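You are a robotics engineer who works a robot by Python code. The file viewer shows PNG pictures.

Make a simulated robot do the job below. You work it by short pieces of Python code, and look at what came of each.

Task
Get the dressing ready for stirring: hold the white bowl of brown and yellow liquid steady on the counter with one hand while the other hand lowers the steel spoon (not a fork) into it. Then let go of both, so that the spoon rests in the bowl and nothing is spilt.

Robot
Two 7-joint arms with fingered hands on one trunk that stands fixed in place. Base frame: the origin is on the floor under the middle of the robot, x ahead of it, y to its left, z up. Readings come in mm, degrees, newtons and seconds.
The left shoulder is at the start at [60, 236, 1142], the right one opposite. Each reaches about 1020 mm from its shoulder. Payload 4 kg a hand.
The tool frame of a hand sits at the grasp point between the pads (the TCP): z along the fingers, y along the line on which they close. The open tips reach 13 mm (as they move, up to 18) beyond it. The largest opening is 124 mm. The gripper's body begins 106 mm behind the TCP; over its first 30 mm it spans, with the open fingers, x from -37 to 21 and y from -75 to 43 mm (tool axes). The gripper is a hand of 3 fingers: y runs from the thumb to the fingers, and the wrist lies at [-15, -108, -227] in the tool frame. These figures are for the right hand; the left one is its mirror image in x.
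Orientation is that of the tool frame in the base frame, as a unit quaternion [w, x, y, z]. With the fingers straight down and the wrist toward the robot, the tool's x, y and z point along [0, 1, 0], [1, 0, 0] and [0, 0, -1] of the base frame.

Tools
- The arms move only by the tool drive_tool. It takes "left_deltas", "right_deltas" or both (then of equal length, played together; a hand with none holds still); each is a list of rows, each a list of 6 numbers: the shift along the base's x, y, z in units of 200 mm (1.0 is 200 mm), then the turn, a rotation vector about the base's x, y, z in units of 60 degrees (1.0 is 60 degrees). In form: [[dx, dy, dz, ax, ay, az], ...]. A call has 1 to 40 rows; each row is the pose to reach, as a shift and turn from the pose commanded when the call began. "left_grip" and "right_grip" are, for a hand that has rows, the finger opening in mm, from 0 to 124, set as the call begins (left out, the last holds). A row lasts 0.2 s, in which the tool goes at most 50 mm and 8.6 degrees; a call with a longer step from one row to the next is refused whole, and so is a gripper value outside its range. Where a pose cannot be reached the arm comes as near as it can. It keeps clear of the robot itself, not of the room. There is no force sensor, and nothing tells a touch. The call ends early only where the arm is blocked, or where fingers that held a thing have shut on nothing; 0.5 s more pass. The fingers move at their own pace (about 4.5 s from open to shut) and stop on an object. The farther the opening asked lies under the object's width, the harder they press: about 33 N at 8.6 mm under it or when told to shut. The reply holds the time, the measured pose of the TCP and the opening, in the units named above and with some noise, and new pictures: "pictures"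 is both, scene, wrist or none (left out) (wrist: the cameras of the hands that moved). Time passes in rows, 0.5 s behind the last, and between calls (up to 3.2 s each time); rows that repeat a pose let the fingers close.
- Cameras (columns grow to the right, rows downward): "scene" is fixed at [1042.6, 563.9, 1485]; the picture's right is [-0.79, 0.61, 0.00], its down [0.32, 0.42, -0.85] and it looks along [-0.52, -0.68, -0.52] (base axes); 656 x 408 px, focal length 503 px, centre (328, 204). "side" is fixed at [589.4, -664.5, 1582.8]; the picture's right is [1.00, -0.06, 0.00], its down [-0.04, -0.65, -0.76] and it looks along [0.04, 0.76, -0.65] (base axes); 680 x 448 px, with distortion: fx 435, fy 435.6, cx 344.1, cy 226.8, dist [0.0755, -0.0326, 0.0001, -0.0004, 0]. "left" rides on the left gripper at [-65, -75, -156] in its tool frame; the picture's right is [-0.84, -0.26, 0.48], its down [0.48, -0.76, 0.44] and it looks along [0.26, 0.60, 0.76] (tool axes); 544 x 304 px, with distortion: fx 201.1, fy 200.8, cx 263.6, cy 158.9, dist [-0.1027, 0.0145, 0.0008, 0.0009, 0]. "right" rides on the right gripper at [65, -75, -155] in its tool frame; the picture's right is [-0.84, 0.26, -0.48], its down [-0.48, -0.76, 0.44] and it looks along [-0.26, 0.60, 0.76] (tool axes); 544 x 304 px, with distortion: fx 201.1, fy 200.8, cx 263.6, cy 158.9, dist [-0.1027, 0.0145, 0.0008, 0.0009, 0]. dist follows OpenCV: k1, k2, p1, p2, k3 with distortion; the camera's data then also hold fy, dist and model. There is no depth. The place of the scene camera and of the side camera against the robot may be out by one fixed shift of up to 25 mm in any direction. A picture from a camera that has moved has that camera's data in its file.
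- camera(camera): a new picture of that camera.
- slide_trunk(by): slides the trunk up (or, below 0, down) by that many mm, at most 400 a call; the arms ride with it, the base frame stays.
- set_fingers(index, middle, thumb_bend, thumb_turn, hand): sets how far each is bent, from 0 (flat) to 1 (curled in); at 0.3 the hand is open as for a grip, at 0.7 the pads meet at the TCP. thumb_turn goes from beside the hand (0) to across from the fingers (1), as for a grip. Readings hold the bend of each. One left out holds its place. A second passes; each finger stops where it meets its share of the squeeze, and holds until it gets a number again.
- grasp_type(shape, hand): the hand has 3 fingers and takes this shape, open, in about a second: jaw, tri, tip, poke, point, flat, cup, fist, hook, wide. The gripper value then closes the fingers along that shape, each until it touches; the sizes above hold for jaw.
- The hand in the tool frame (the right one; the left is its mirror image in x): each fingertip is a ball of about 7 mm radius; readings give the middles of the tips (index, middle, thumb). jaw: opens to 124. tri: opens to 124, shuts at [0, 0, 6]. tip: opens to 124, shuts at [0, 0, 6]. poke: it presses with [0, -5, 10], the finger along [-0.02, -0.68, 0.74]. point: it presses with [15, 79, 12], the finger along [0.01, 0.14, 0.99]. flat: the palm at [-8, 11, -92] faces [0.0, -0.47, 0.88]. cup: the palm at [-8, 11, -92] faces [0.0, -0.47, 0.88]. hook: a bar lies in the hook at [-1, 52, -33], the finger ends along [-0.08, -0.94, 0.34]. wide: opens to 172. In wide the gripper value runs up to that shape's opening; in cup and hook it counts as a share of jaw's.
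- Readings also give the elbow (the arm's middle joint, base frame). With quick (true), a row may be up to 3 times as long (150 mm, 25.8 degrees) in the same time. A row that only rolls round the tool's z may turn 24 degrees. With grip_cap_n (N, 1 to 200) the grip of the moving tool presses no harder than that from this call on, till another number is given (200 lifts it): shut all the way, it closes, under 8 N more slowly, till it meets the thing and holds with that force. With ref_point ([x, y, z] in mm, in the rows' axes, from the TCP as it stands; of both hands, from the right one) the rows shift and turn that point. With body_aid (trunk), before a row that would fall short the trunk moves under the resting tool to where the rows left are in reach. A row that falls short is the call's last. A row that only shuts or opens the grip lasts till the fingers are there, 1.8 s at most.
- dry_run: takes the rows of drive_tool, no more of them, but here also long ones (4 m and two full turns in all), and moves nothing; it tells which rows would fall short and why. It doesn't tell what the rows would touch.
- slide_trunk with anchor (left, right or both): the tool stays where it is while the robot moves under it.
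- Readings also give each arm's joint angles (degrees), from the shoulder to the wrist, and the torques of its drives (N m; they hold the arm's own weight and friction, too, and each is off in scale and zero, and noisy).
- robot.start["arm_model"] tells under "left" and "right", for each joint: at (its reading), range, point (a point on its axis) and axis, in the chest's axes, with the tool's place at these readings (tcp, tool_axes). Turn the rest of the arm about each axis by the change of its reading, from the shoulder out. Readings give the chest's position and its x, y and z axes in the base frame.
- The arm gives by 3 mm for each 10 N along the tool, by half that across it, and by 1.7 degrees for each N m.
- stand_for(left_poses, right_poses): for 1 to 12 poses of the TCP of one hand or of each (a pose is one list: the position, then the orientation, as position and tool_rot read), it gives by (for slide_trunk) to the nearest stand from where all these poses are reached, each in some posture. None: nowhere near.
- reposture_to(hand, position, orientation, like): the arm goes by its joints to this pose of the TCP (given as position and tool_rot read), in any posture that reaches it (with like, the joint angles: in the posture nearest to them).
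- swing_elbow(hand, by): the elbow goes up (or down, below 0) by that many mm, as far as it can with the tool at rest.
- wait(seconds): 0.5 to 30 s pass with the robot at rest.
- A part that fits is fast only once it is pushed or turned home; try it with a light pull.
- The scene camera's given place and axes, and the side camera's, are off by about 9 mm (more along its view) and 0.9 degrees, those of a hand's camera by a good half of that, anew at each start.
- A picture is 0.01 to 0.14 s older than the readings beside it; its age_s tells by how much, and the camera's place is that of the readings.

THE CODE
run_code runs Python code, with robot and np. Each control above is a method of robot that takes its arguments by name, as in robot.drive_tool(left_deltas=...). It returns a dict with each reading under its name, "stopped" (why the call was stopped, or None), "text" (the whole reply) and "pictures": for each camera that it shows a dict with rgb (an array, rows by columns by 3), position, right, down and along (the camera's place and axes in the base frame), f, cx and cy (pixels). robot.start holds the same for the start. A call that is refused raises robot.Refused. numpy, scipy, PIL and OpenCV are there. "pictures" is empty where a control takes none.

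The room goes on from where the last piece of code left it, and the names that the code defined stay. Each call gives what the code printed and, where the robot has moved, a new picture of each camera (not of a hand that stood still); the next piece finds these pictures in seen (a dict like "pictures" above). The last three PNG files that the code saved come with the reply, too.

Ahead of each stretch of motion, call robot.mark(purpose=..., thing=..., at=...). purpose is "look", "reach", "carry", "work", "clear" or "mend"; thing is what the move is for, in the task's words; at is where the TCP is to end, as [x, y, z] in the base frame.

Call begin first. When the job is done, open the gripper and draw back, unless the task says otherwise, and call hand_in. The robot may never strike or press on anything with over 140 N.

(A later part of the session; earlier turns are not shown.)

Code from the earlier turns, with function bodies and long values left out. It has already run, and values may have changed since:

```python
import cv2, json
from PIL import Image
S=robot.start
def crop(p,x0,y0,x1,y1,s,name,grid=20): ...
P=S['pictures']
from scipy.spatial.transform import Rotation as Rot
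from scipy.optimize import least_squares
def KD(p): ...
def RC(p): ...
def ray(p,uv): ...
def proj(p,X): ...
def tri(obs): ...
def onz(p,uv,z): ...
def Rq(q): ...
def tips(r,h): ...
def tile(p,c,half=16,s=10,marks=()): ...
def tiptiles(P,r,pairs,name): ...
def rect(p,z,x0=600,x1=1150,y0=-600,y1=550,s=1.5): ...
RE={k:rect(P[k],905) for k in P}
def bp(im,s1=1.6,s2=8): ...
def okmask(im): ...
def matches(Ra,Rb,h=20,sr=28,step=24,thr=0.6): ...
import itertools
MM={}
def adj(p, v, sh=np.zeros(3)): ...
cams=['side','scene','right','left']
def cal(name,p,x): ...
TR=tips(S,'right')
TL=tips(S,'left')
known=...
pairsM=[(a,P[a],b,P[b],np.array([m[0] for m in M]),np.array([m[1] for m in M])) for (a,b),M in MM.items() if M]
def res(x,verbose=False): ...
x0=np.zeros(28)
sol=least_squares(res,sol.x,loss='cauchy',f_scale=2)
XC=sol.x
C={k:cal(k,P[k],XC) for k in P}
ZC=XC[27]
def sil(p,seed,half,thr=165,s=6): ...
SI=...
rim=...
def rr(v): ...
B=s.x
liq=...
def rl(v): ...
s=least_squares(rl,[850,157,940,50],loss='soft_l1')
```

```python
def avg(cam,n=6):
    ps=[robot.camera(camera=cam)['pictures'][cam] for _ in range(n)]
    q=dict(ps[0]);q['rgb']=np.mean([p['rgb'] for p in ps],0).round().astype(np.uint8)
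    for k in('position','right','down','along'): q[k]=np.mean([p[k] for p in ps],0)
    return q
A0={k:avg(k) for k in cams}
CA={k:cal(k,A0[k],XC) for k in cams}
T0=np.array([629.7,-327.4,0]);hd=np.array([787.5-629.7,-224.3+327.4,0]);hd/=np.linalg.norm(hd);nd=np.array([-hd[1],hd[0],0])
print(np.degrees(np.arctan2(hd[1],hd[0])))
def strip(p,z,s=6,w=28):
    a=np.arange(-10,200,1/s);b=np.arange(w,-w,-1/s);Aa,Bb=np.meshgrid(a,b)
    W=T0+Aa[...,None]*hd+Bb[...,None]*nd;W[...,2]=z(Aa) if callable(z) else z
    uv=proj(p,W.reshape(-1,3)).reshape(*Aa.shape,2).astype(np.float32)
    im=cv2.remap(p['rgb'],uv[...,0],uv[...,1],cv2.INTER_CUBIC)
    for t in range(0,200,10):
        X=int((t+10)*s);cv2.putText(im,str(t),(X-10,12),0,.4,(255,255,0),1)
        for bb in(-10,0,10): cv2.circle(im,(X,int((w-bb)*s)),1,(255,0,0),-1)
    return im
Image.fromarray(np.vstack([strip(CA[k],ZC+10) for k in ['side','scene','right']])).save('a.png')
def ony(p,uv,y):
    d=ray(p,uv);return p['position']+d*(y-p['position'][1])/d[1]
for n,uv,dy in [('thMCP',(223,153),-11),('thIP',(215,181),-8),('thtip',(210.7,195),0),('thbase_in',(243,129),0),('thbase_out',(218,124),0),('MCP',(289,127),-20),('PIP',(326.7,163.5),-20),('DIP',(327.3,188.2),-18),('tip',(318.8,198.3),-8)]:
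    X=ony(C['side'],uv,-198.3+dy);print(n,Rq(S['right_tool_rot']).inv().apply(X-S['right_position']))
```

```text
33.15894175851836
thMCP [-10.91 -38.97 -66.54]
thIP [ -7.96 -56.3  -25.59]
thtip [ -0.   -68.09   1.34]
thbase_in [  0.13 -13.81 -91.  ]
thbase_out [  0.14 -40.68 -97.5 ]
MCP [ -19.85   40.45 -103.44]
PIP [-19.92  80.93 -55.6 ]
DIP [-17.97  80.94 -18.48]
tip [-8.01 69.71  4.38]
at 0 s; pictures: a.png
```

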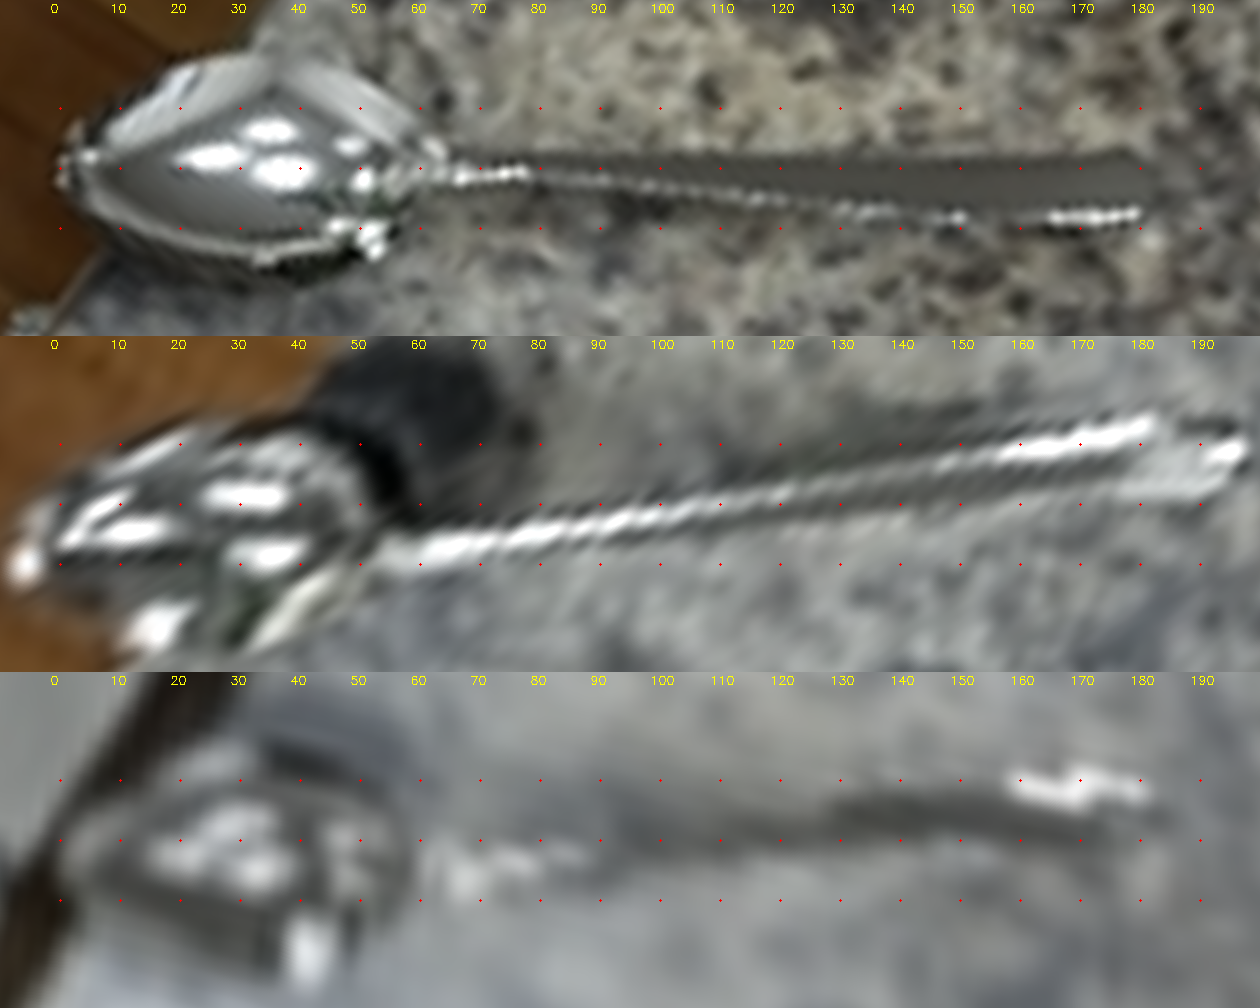

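```python
SI2={'side':sil(A0['side'],(433,202),36,105),'right':sil(A0['right'],(134,64),32,105),'left':sil(A0['left'],(324,111),30,85)}
vis=[]
prof=[(0,28),(4,30),(7,37),(11,44),(17,51),(25,56.5),(35,61),(48,64.5),(61.5,66.7)]
for k,c in [('side',(433,202)),('right',(134,64)),('left',(324,111))]:
    a=np.linspace(0,2*np.pi,90)
    uv=np.vstack([proj(CA[k],np.c_[B[0]+r*np.cos(a),B[1]+r*np.sin(a),np.full(90,ZC+h)]) for h,r in prof])
    hull=cv2.convexHull(uv.astype(np.float32))[:,0]
    vis.append(tile(A0[k],c,34,7,[(u,v,.15) for u,v in hull]))
Image.fromarray(np.hstack(vis)).save('a.png')
def wq(R): q=R.as_quat();return [q[3],q[0],q[1],q[2]]
R0=Rot.from_matrix(np.array([[0,1,0],[1,0,0],[0,0,-1.]]).T)
def Rz(d): return Rot.from_euler('z',d,degrees=True)
def Rl(ax,d): return Rot.from_euler(ax,d,degrees=True)
AM=S['arm_model']
def fk(h,q,chest=np.array(S['chest position'])):
    m=AM[h];R=Rot.identity();t=np.zeros(3);pts=[]
    for a,p,q0,qq in zip(m['axis'],m['point'],m['at'],q):
        p=np.array(p);pts.append(R.apply(p)+t)
        r=Rot.from_rotvec(np.array(a)/np.linalg.norm(a)*np.radians(qq-q0))
        t=t+R.apply(p-r.apply(p));R=R*r
    return R.apply(m['tcp'])+t+chest,R*Rot.from_matrix(np.array(m['tool_axes']).T),np.array(pts)+chest
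for e in (2,10,20,30,40,50):
    q=list(AM['right']['at']);q[3]=e;pt=fk('right',q)[2];print(e,np.linalg.norm(pt[5]-pt[1]))
# right grasp: tool x toward scoop
Rg=Rz(123.16)*R0*Rl('y',7.5)
print(Rg.as_matrix().T)
G=T0+110*hd;G[2]=ZC+17
print(G,G+Rg.apply([-15,-108,-227]),np.linalg.norm(G+Rg.apply([-15,-108,-227])-[60,-236,1142]))
def row(p0,R0_,p,R): return list((np.array(p)-p0)/200)+list(np.degrees((R*R0_.inv()).as_rotvec())/60)
pr=np.array(S['right_position']);Rr=Rq(S['right_tool_rot'])
print(robot.dry_run(right_deltas=[row(pr,Rr,G+[0,0,60],Rg),row(pr,Rr,G,Rg)])['text'])
```

```text
2 770.2761443749557
10 772.9438856013036
20 770.9892692472919
30 763.1736878553177
40 749.5568326684783
50 730.2427233554168
[[-0.83 -0.54  0.13]
 [-0.55  0.84 -0.  ]
 [-0.11 -0.07 -0.99]]
[ 721.79 -267.23  928.55] [ 818.11 -333.3  1151.65] 764.3949168959394
every row is in reach
right fingertips at the last pose, as now bent (base frame): [[675.0, -214.0, 926.0], [689.0, -205.0, 923.0], [758.0, -325.0, 927.0]]
at 0 s; pictures: scene, side, a.png
```

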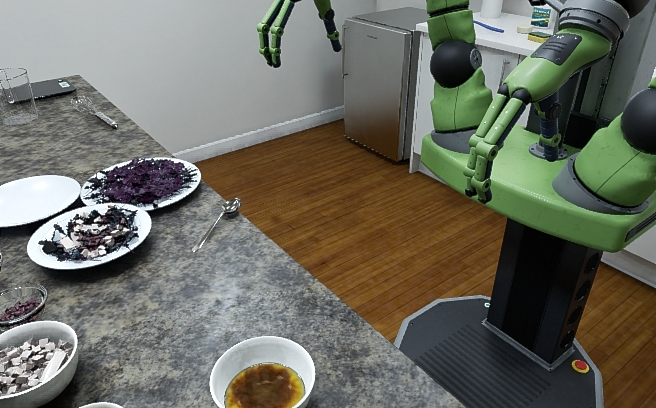

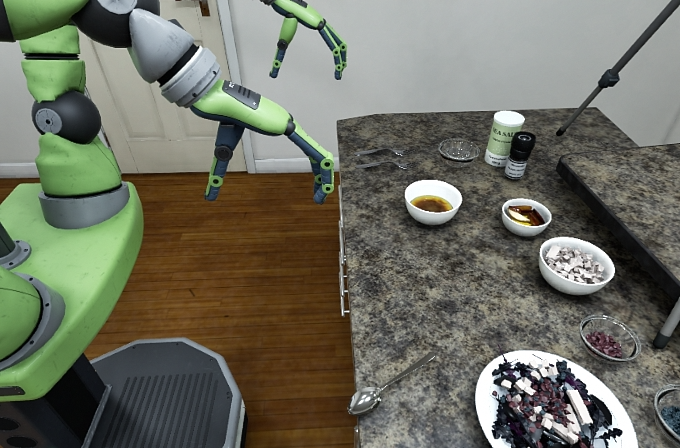

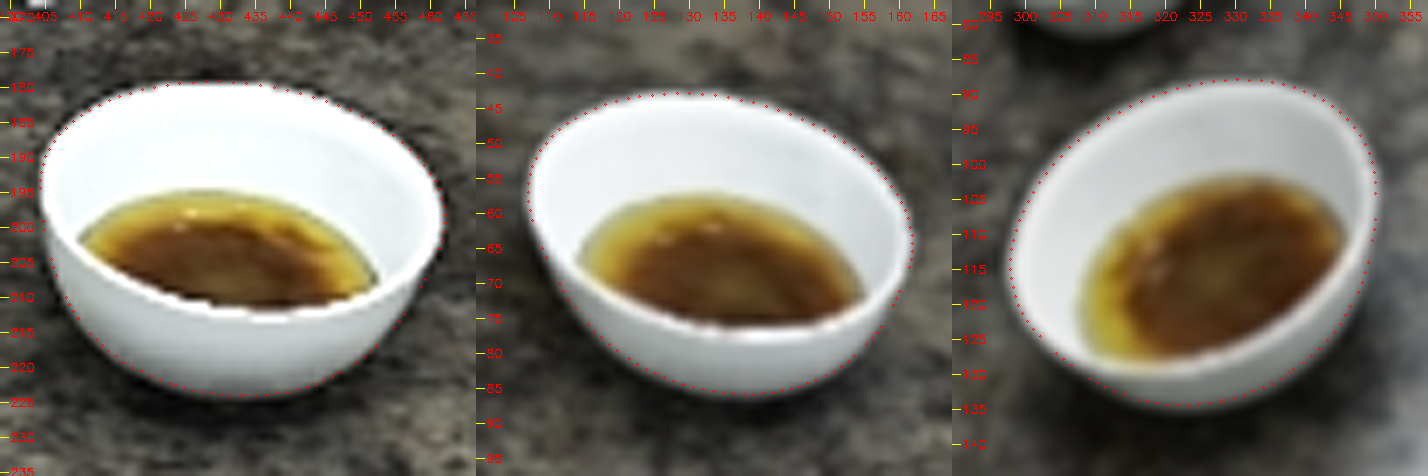

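```python
from scipy.spatial.transform import Slerp
Rg=Rz(123.16)*R0*Rl('y',7.5)*Rl('x',3)
G=T0+110*hd; G[2]=ZC+17
# place: handle direction th, spoon tilt
def place_pose(th,tilt,roll,r,h):
    R=Rz(th+90)*R0*Rl('y',7.5-tilt)*Rl('x',3-roll)
    hv=np.array([np.cos(np.radians(th)),np.sin(np.radians(th)),0])
    return np.array([B[0],B[1],ZC+h])+r*hv,R
for th in (-70,-60,-50,-40):
    for roll in (5,8,10):
        p,R=place_pose(th,31,roll,48,62)
        w=p+R.apply([-15,-108,-227]);print(th,roll,w,round(np.linalg.norm(w-[60,-236,1142])),'cam',p+R.apply([65,-75,-155]))
Pp,Rp=place_pose(-55,31,9,48,62)
print(robot.dry_run(right_deltas=[row(pr,Rr,G+[0,0,45],Rg),row(pr,Rr,G,Rg),row(pr,Rr,G+[-5,10,60],Rg),row(pr,Rr,Pp+[0,-15,85],Rp),row(pr,Rr,Pp,Rp)])['text'])
def hold_pose(az,lean=14,r=63.7,h=55):
    return np.array([B[0]+r*np.cos(np.radians(az)),B[1]+r*np.sin(np.radians(az)),ZC+h]),Rz(az-180)*R0*Rl('x',-lean)
pl=np.array(S['left_position']);RL=Rq(S['left_tool_rot'])
for az in (90,100,110,120):
    p,R=hold_pose(az);w=p+R.apply([15,-108,-227]);print(az,p,w,round(np.linalg.norm(w-[60,236,1142])),'cam',p+R.apply([-65,-75,-155]),'knuckle',p+R.apply([0,40,-103]))
H,RH=hold_pose(105)
print(robot.dry_run(left_deltas=[row(pl,RL,H+RH.apply([0,0,-50]),RH),row(pl,RL,H,RH)])['text'])
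```

```text
-70 5 [ 736.71  140.96 1184.13] 776 cam [ 754.63  195.51 1087.29]
-70 8 [ 726.76  134.63 1178.28] 764 cam [ 747.85  191.17 1083.24]
-70 10 [ 720.35  130.36 1174.09] 756 cam [ 743.48  188.23 1080.34]
-60 5 [ 740.95  120.65 1184.13] 770 cam [ 749.12  177.48 1087.29]
-60 8 [ 732.25  112.7  1178.28] 758 cam [ 743.2   172.03 1083.24]
-60 10 [ 726.68  107.37 1174.09] 751 cam [ 739.41  168.38 1080.34]
-50 5 [ 748.65  101.39 1184.13] 768 cam [ 746.83  158.78 1087.29]
-50 8 [ 741.46   92.04 1178.28] 757 cam [ 741.94  152.38 1083.24]
-50 10 [ 736.9    85.83 1174.09] 750 cam [ 738.84  148.13 1080.34]
-40 5 [ 759.58   83.76 1184.13] 770 cam [ 747.82  139.96 1087.29]
-40 8 [ 754.12   73.3  1178.28] 761 cam [ 744.12  132.8  1083.24]
-40 10 [ 750.71   66.39 1174.09] 755 cam [ 741.8   128.08 1080.34]
every row is in reach
right fingertips at the last pose, as now bent (base frame): [[933.0, 162.0, 973.0], [942.0, 149.0, 980.0], [827.0, 73.0, 966.0]]
90 [854.89 218.72 966.55] [ 869.89  378.43 1160.68] 823 cam [ 789.89  328.99 1098.81] knuckle [ 854.89  204.83 1076.17]
100 [843.83 217.76 966.55] [ 830.86  377.64 1160.68] 784 cam [ 760.66  315.06 1098.81] knuckle [ 846.24  204.07 1076.17]
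110 [833.1  214.88 966.55] [ 792.57  370.09 1160.68] 745 cam [ 734.31  296.27 1098.81] knuckle [ 837.85  201.83 1076.17]
120 [823.04 210.19 966.55] [ 756.17  356.   1160.68] 707 cam [ 711.61  273.19 1098.81] knuckle [ 829.98  198.16 1076.17]
every row is in reach
left fingertips at the last pose, as now bent (base frame): [[847.0, 149.0, 979.0], [863.0, 153.0, 979.0], [820.0, 281.0, 948.0]]
at 0 s; pictures: scene, side
```

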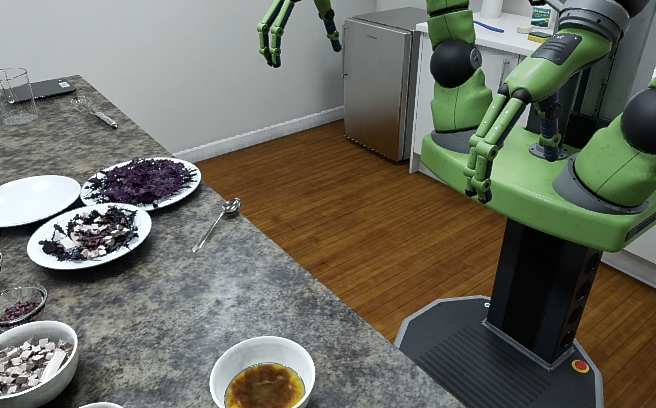

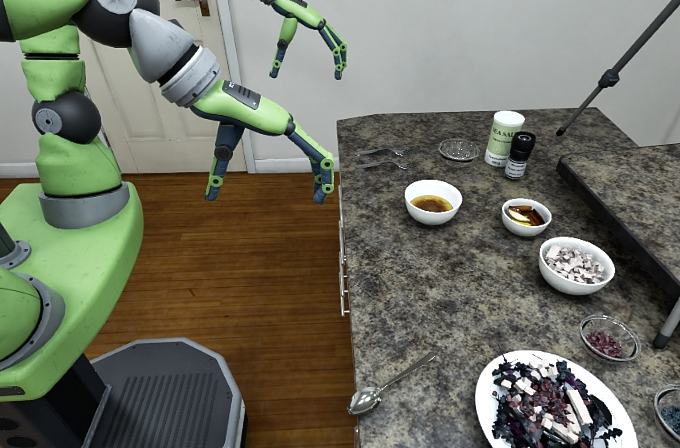

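```python
CMD={'right':[pr.copy(),Rr],'left':[pl.copy(),RL]}
def ease(n,a=0.22):
    t=np.arange(1,n+1)/n;v=1/(1-a)
    return np.where(t<a,v*t*t/(2*a),np.where(t>1-a,1-v*(1-t)**2/(2*a),v*(t-a/2)))
def bez(pts,u):
    pts=[np.array(p,float) for p in pts]
    while len(pts)>1: pts=[a*(1-u)+b*u for a,b in zip(pts[:-1],pts[1:])]
    return pts[0]
def path(h,p,R,n,via=(),rot=lambda u:u):
    p0,Ra=CMD[h];sl=Slerp([0,1],Rot.concatenate([Ra,R]))
    return [(bez([p0,*via,p],u),sl(float(np.clip(rot(u),0,1)))) for u in ease(n)]
def rows(h,ps): return [[float(v) for v in row(*CMD[h],p,R)] for p,R in ps]
def steps(h,ps):
    q=[tuple(CMD[h])]+list(ps)
    return max(np.linalg.norm(a[0]-b[0]) for a,b in zip(q,q[1:])),max(np.degrees((a[1]*b[1].inv()).magnitude()) for a,b in zip(q,q[1:]))
def go(right=None,left=None,**kw):
    if right: kw['right_deltas']=rows('right',right)
    if left: kw['left_deltas']=rows('left',left)
    r=robot.drive_tool(**kw)
    for h,ps in(('right',right),('left',left)):
        if ps:
            CMD[h]=[np.array(ps[-1][0]),ps[-1][1]]
            print(h,'err',np.array(r[h+'_position'])-CMD[h][0],np.degrees((Rq(r[h+'_tool_rot'])*CMD[h][1].inv()).as_rotvec()))
    print(r['text']);return r
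PG=G+[0,0,35]
ps=path('right',PG,Rg,20,via=[PG+[-25,5,130]])
print(steps('right',ps))
d=robot.dry_run(right_deltas=rows('right',ps));print(d['text'])
if d['text'].startswith('every row'):
    robot.mark(purpose='reach',thing='steel spoon',at=G.round().tolist())
    r1=go(right=ps,right_grip=32)
```

```text
(np.float64(27.81741954501244), np.float64(7.916024154424077))
every row is in reach
right fingertips at the last pose, as now bent (base frame): [[675.0, -215.0, 957.0], [689.0, -206.0, 955.0], [758.0, -325.0, 966.0]]
right err [-1.29 -0.37  0.05] [ 0.34 -0.04  0.05]
t: 4.6
left_position: [567.9, 276.0, 1220.2]
left_tool_rot: [-0.001, 0.707, 0.707, 0.0]
left_width: 123.9
left_shape: jaw
left_bend: [0.3, 0.3, 0.3, 0.98]
left_fingertips: [[-8.4, 68.9, 4.7], [9.3, 70.3, 5.3], [-0.5, -69.0, 2.8]]
left_joint angles: [-6.6, -0.1, 1.0, 110.2, -34.5, 38.3, 22.2]
left_joint torques: [-2.62, -8.91, 4.13, -6.68, 0.07, -0.48, 0.04]
left_elbow: [99.9, 367.1, 1514.1]
right_position: [720.5, -267.6, 963.6]
right_tool_rot: [-0.054, -0.287, 0.956, -0.041]
right_width: 32.0
right_shape: jaw
right_bend: [0.6, 0.6, 0.6, 1.0]
right_fingertips: [[7.8, 22.9, 4.9], [-9.1, 23.2, 5.0], [-0.8, -23.6, 7.7]]
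right_joint angles: [11.1, 67.3, 20.3, 36.6, -12.4, 101.3, -115.8]
right_joint torques: [-10.7, -28.27, 2.52, -7.38, 0.33, 0.59, 0.17]
right_elbow: [436.7, -334.0, 1234.4]
right joints allow a turn about the tool's z of: [270.0, -10.0]
trunk travel left (down, up): [-505.0, 85.0]
chest position: [2.9, 0.4, 1141.9]
chest axes: [[1.0, 0.0, -0.0023], [0.0, 1.0, 0.0], [0.0023, 0.0, 1.0]]
at 5 s; pictures: scene, right, side
```

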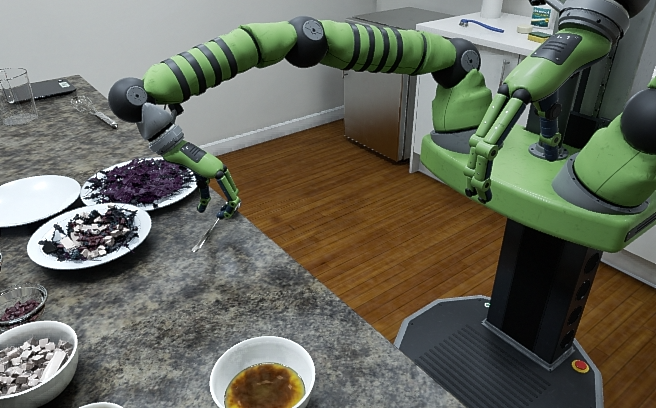

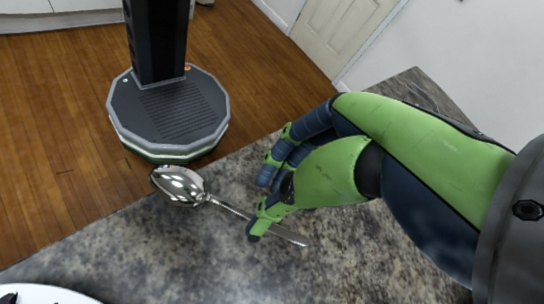

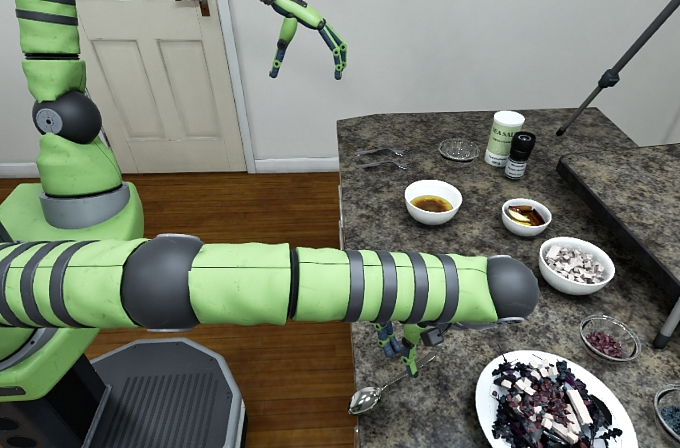

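```python
A1={k:avg(k,4) for k in ['right','scene','side']}
print(A1['right']['position'], np.array(r1['right_position'])+Rq(r1['right_tool_rot']).apply(Rr.inv().apply(A0['right']['position']-pr)))
kw=dict(x0=620,x1=900,y0=-440,y1=-100,s=1.0)
Rn=rect(cal('right',A1['right'],XC),ZC,**kw)
ims=[Rn[0]]
for k in ['side','scene']:
    Rk=rect(CA[k],ZC,**kw);ims.append(Rk[0])
    M=matches(Rk,Rn,h=16,sr=10,step=14,thr=.7);print(k,len(M))
    pairsM.append((k,A0[k],'right',A1['right'],np.array([m[0] for m in M]),np.array([m[1] for m in M])))
    d=onz(CA[k],pairsM[-1][4],ZC)-onz(cal('right',A1['right'],XC),pairsM[-1][5],ZC);print(np.median(d,0),d.std(0))
Image.fromarray(cv2.resize(np.hstack(ims),None,fx=1.7,fy=1.7)).save('a.png')
sol=least_squares(res,XC,loss='cauchy',f_scale=2);X1=sol.x
print(X1[:24].reshape(4,6),X1[24:]);_=res(X1,True)
print(np.sqrt(np.diag(np.linalg.inv(sol.jac.T@sol.jac)))[27])
C1={k:cal(k,A1[k],X1) for k in A1}
tiptiles(C1,r1,[('side','right'),('scene','right'),('right','right')],'b.png')
crop(A1['right'],140,140,320,260,7,'c.png',10)
```

```text
[ 720.7 -349.3 1128.6] [ 720.15 -350.21 1128.66]
side 76
[-0.72  2.26  0.  ] [0.21 0.28 0.  ]
scene 78
[-0.67  2.04  0.  ] [0.26 0.45 0.  ]
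[[ 6.64 -5.67  5.04  0.05 -0.3  -0.41]
 [-1.37 -4.24  9.83  0.27 -0.33  0.4 ]
 [-0.37  1.12  1.84 -0.13 -0.21 -0.51]
 [-2.24  2.37  4.89  0.26 -0.02  0.26]] [ 10.87  -1.57   3.43 910.51]
side scene 70 [0.14 0.11]
side right 131 [0.13 0.14]
side left 107 [0.22 0.24]
scene right 68 [0.19 0.13]
scene left 61 [0.21 0.21]
right left 145 [0.23 0.21]
side right 76 [0.09 0.07]
scene right 78 [0.13 0.13]
side [-0.91  0.35]
side [-0.72 -0.26]
side [-0.06 -0.24]
side [-0.08 -0.09]
scene [0.65 0.38]
scene [ 0.11 -0.24]
scene [ 1.59 -1.23]
scene [-0.01 -0.2 ]
scene [-0.02  0.87]
right [-0.77  0.82]
right [-1.39 -0.18]
right [-0.74 -1.16]
left [0.7  0.22]
left [-0.1   0.11]
left [ 0.17 -1.03]
0.6561771641792326
side right [[388.5, 353.4], [396.0, 348.8], [411.7, 372.3]]
scene right [[223.8, 209.8], [219.8, 215.0], [201.3, 208.7]]
right right [[261.0, 179.6], [275.4, 187.3], [253.1, 229.7]]
at 5 s; pictures: a.png, b.png, c.png
```

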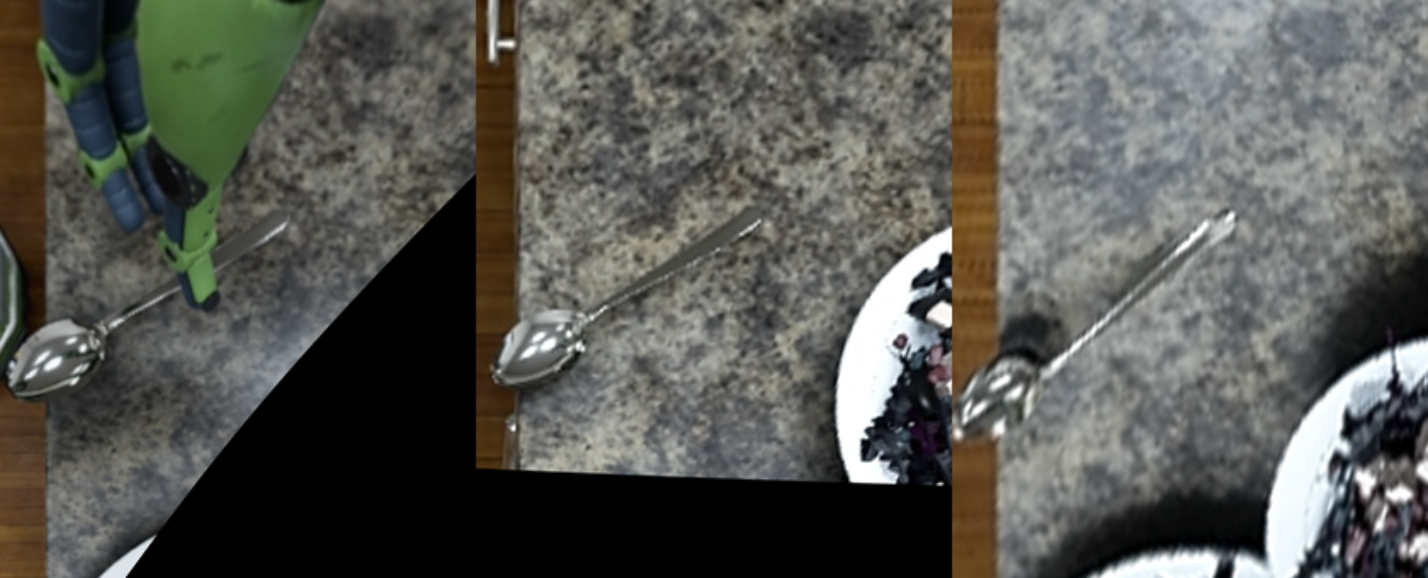

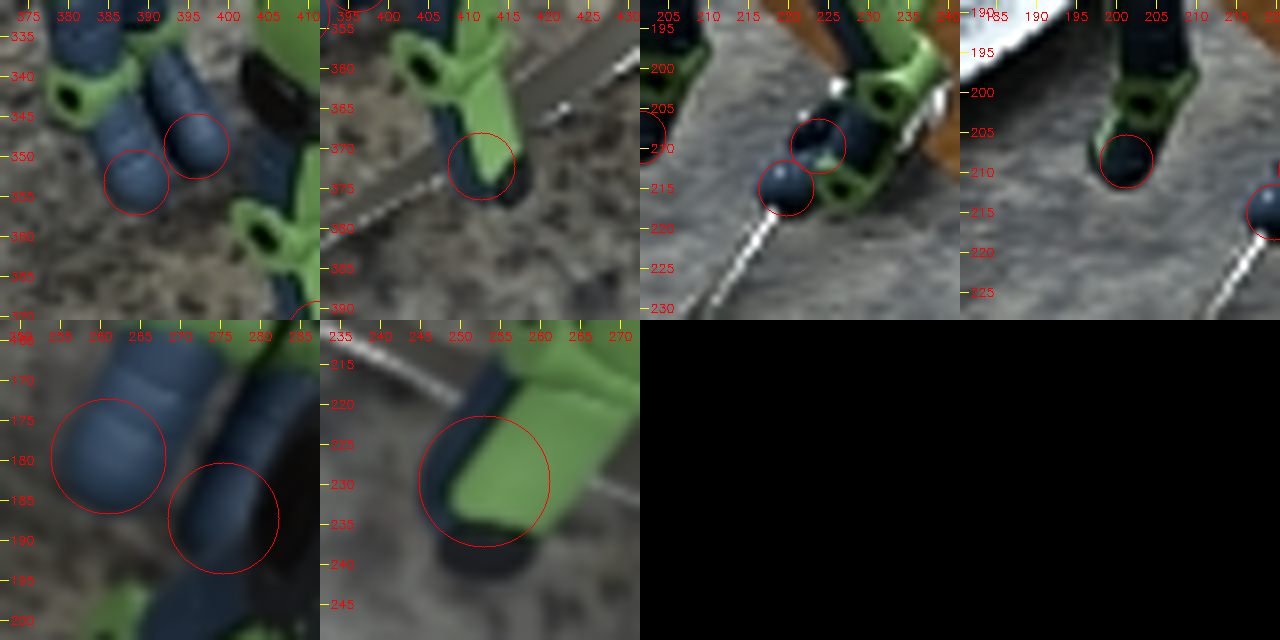

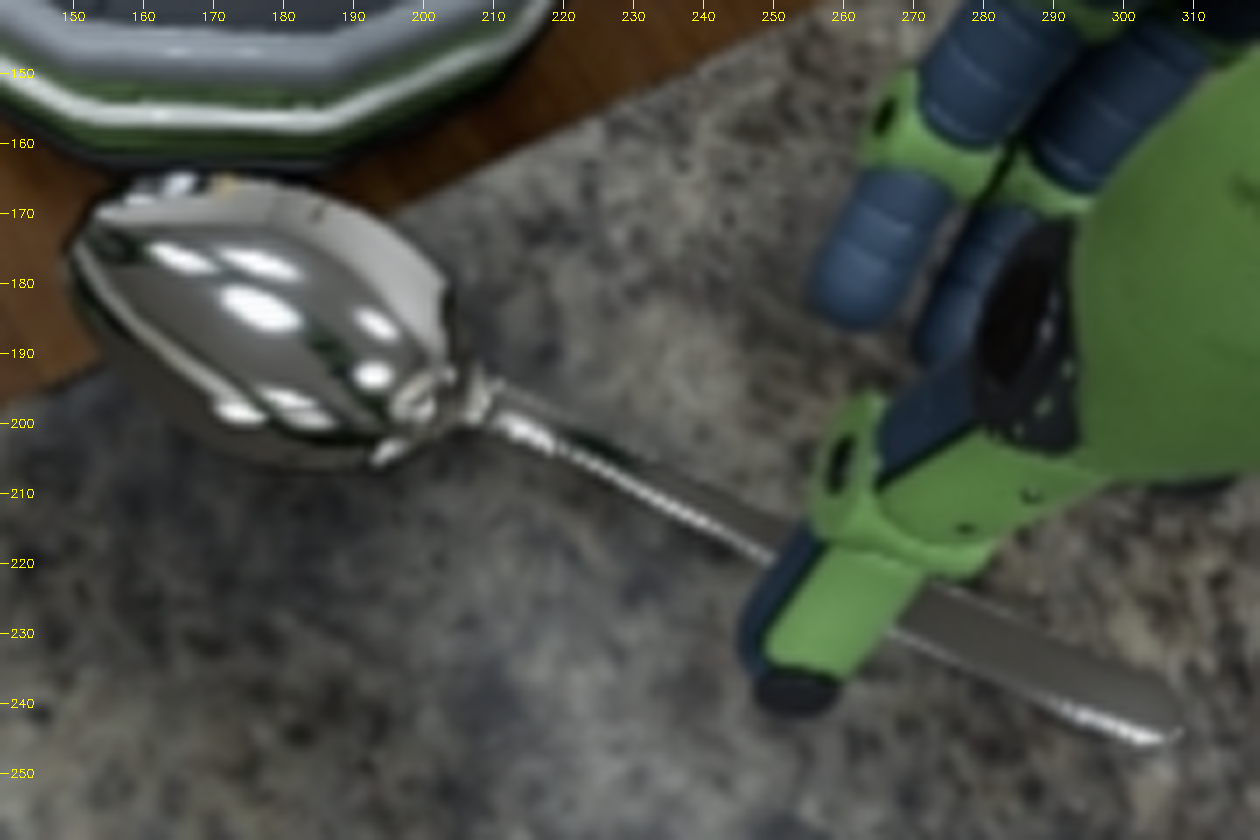

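```python
XC=X1;ZC=XC[27]
CA={k:cal(k,A0[k],XC) for k in cams}
E=tri([(CA['side'],(434.5,353)),(CA['scene'],(192.3,251.2)),(C1['right'],(308.5,243.5))]);print(E)
T=tri([(CA['side'],(348,411)),(CA['scene'],(238.5,198)),(C1['right'],(150.5,172.5))]);print(T)
N=tri([(CA['side'],(379,390.5)),(CA['scene'],(223,211.5)),(C1['right'],(207.5,196))]);print(N)
T0=T[0]*[1,1,0];hd=(E[0]-T[0])*[1,1,0];print(np.linalg.norm(hd));hd/=np.linalg.norm(hd);nd=np.array([-hd[1],hd[0],0]);print(np.degrees(np.arctan2(hd[1],hd[0])))
zf=lambda s: ZC+np.interp(s,[0,60,188],[14.5,16,1.5])
Image.fromarray(np.vstack([strip(p,zf) for p in [CA['side'],CA['scene'],C1['right']]])).save('a.png')
```

```text
(array([ 788.83, -225.67,  912.4 ]), [array([-0.12, -0.12]), array([-0.37,  0.05]), array([-0.27, -0.34])])
(array([ 630.87, -329.95,  924.24]), [array([0.38, 0.6 ]), array([-0.38,  0.23]), array([ 0.23, -1.9 ])])
(array([ 682.68, -297.61,  925.82]), [array([ 0.4 , -0.69]), array([ 0.66, -0.05]), array([-0.99,  1.28])])
189.27666165768915
33.42998767848346
at 5 s; pictures: a.png
```

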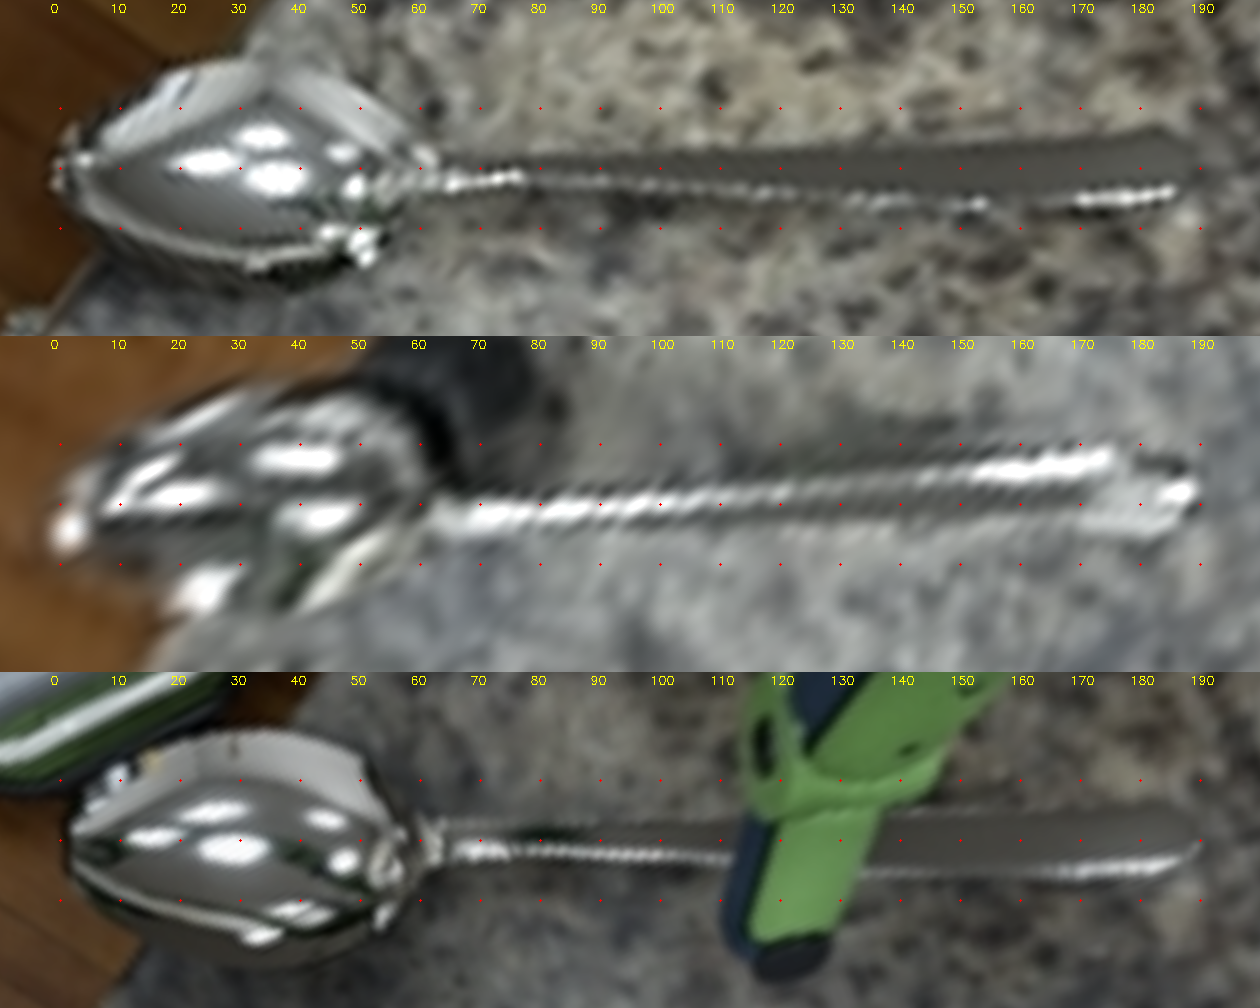

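```python
G=T0+108*hd+0.2*nd;G[2]=ZC+15.7
Rg=Rz(123.5)*R0*Rl('y',6.8)*Rl('x',3.5)
print(G,G+Rg.apply(r1['right_fingertips'])-[0,0,ZC])
robot.mark(purpose='reach',thing='steel spoon',at=G.round().tolist())
r2=go(right=path('right',G,Rg,5))
print(tips(r2,'right')-[0,0,ZC])
e=np.array(r2['right_position'])-G
if abs(e[2])<1.3 and abs(e@nd)<2:
    r3=go(right=[(G,Rg)],right_grip=0,grip_cap_n=14)
    print(tips(r3,'right')-[0,0,ZC])
A2={k:avg(k,3) for k in ['right','scene','side']}
crop(A2['right'],130,120,340,260,6,'a.png',10)
crop(A2['scene'],170,180,270,270,8,'b.png',10)
```

```text
[ 720.89 -270.28  926.21] [[ 701.36 -256.16   10.38]
 [ 715.18 -246.66    8.26]
 [ 734.2  -290.29    9.4 ]]
right err [-3.79  0.08 -0.41] [0.22 0.19 0.06]
t: 6.8
left_position: [568.0, 275.9, 1220.2]
left_tool_rot: [-0.001, 0.707, 0.707, 0.0]
left_width: 123.9
left_shape: jaw
left_bend: [0.3, 0.3, 0.3, 0.98]
left_fingertips: [[-8.4, 68.9, 4.7], [9.3, 70.3, 5.3], [-0.5, -69.0, 2.8]]
left_joint angles: [-6.6, -0.1, 1.0, 110.2, -34.5, 38.3, 22.2]
left_joint torques: [-3.04, -9.64, 4.23, -6.48, 0.02, -0.56, 0.09]
left_elbow: [99.9, 367.1, 1514.1]
right_position: [717.1, -270.2, 925.8]
right_tool_rot: [-0.049, -0.29, 0.955, -0.044]
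right_width: 32.0
right_shape: jaw
right_bend: [0.6, 0.6, 0.6, 1.0]
right_fingertips: [[7.8, 22.9, 4.9], [-9.1, 23.2, 5.0], [-0.8, -23.6, 7.7]]
right_joint angles: [12.6, 68.2, 19.9, 40.0, -13.1, 96.9, -117.4]
right_joint torques: [-9.73, -29.2, 3.13, -7.03, 0.45, 0.5, 0.15]
right_elbow: [437.4, -342.4, 1223.3]
right joints allow a turn about the tool's z of: [280.0, -20.0]
trunk travel left (down, up): [-505.0, 85.0]
chest position: [2.9, 0.3, 1141.9]
chest axes: [[1.0, 0.0, -0.0023], [0.0, 1.0, 0.0], [0.0023, 0.0, 1.0]]
[[ 697.54 -256.07   10.09]
 [ 711.34 -246.55    7.96]
 [ 730.41 -290.17    8.87]]
at 7 s; pictures: scene, right, side, a.png, b.png
```

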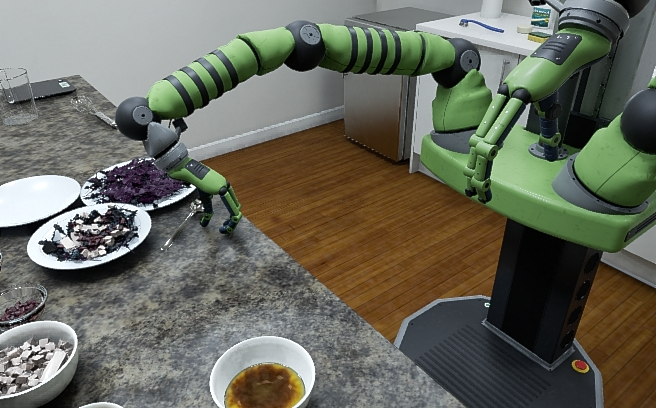

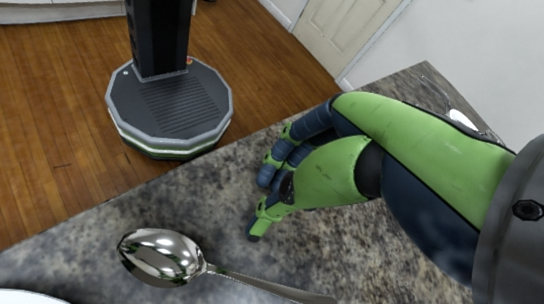

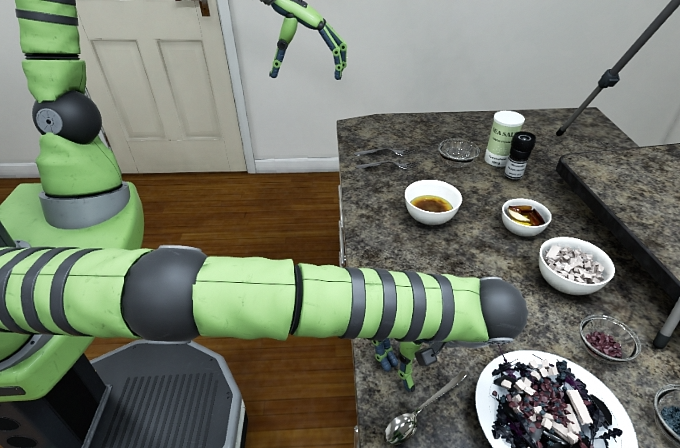

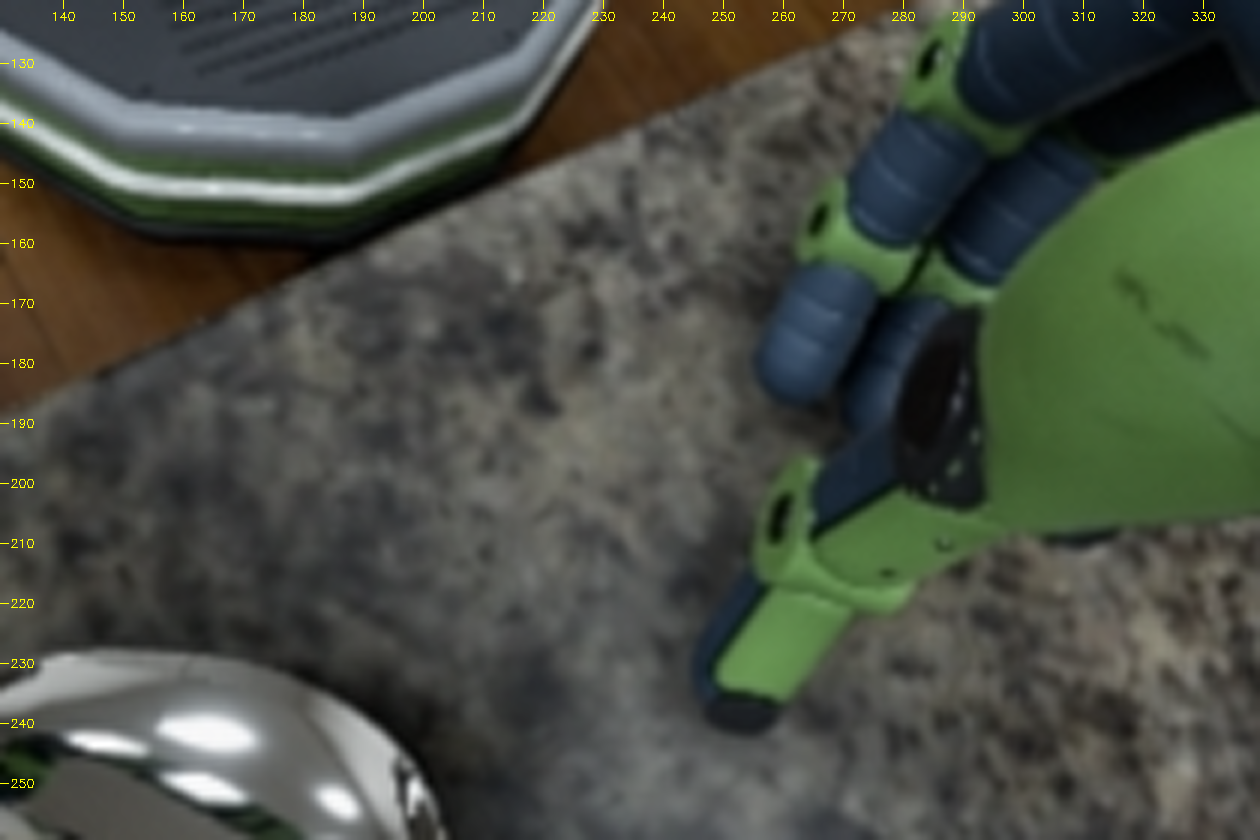

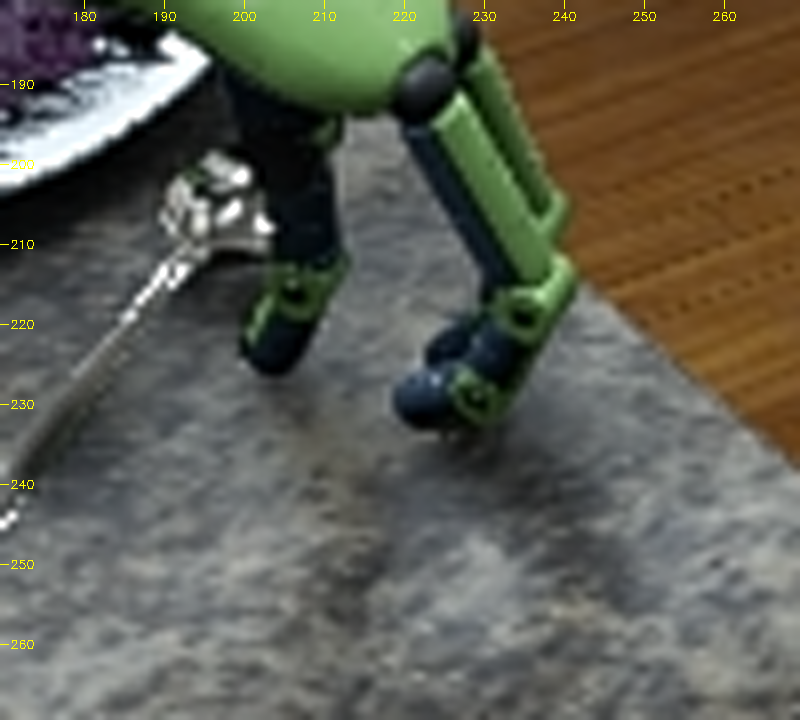

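```python
A3={k:avg(k,4) for k in ['right','scene','side','left']}
C3={k:cal(k,A3[k],XC) for k in A3}
a=crop(A3['side'],370,360,500,448,8,'a.png',10)
b=crop(A3['scene'],140,185,230,260,9,'b.png',10)
c=crop(A3['right'],105,215,350,304,6,'c.png',10)
ab=np.zeros((max(a.shape[0],b.shape[0]),a.shape[1]+b.shape[1],3),np.uint8);ab[:a.shape[0],:a.shape[1]]=a;ab[:b.shape[0],a.shape[1]:]=b
Image.fromarray(ab).save('a.png')
d1=np.clip(np.abs(A3['side']['rgb'].astype(int)-A0['side']['rgb'])*3,0,255).astype(np.uint8)
d2=np.clip(np.abs(A3['scene']['rgb'].astype(int)-A0['scene']['rgb'])*3,0,255).astype(np.uint8)
Image.fromarray(np.hstack([d1,np.pad(d2,((0,40),(0,0),(0,0)))])).save('b.png')
print(np.abs(A3['right']['rgb'].astype(int)-A2['right']['rgb']).mean(),A3['right']['position'],A2['right']['position'])
```

```text
2.945219781991744 [ 717.5 -351.7 1093. ] [ 717.5 -351.7 1093. ]
at 7 s; pictures: c.png, a.png, b.png
```

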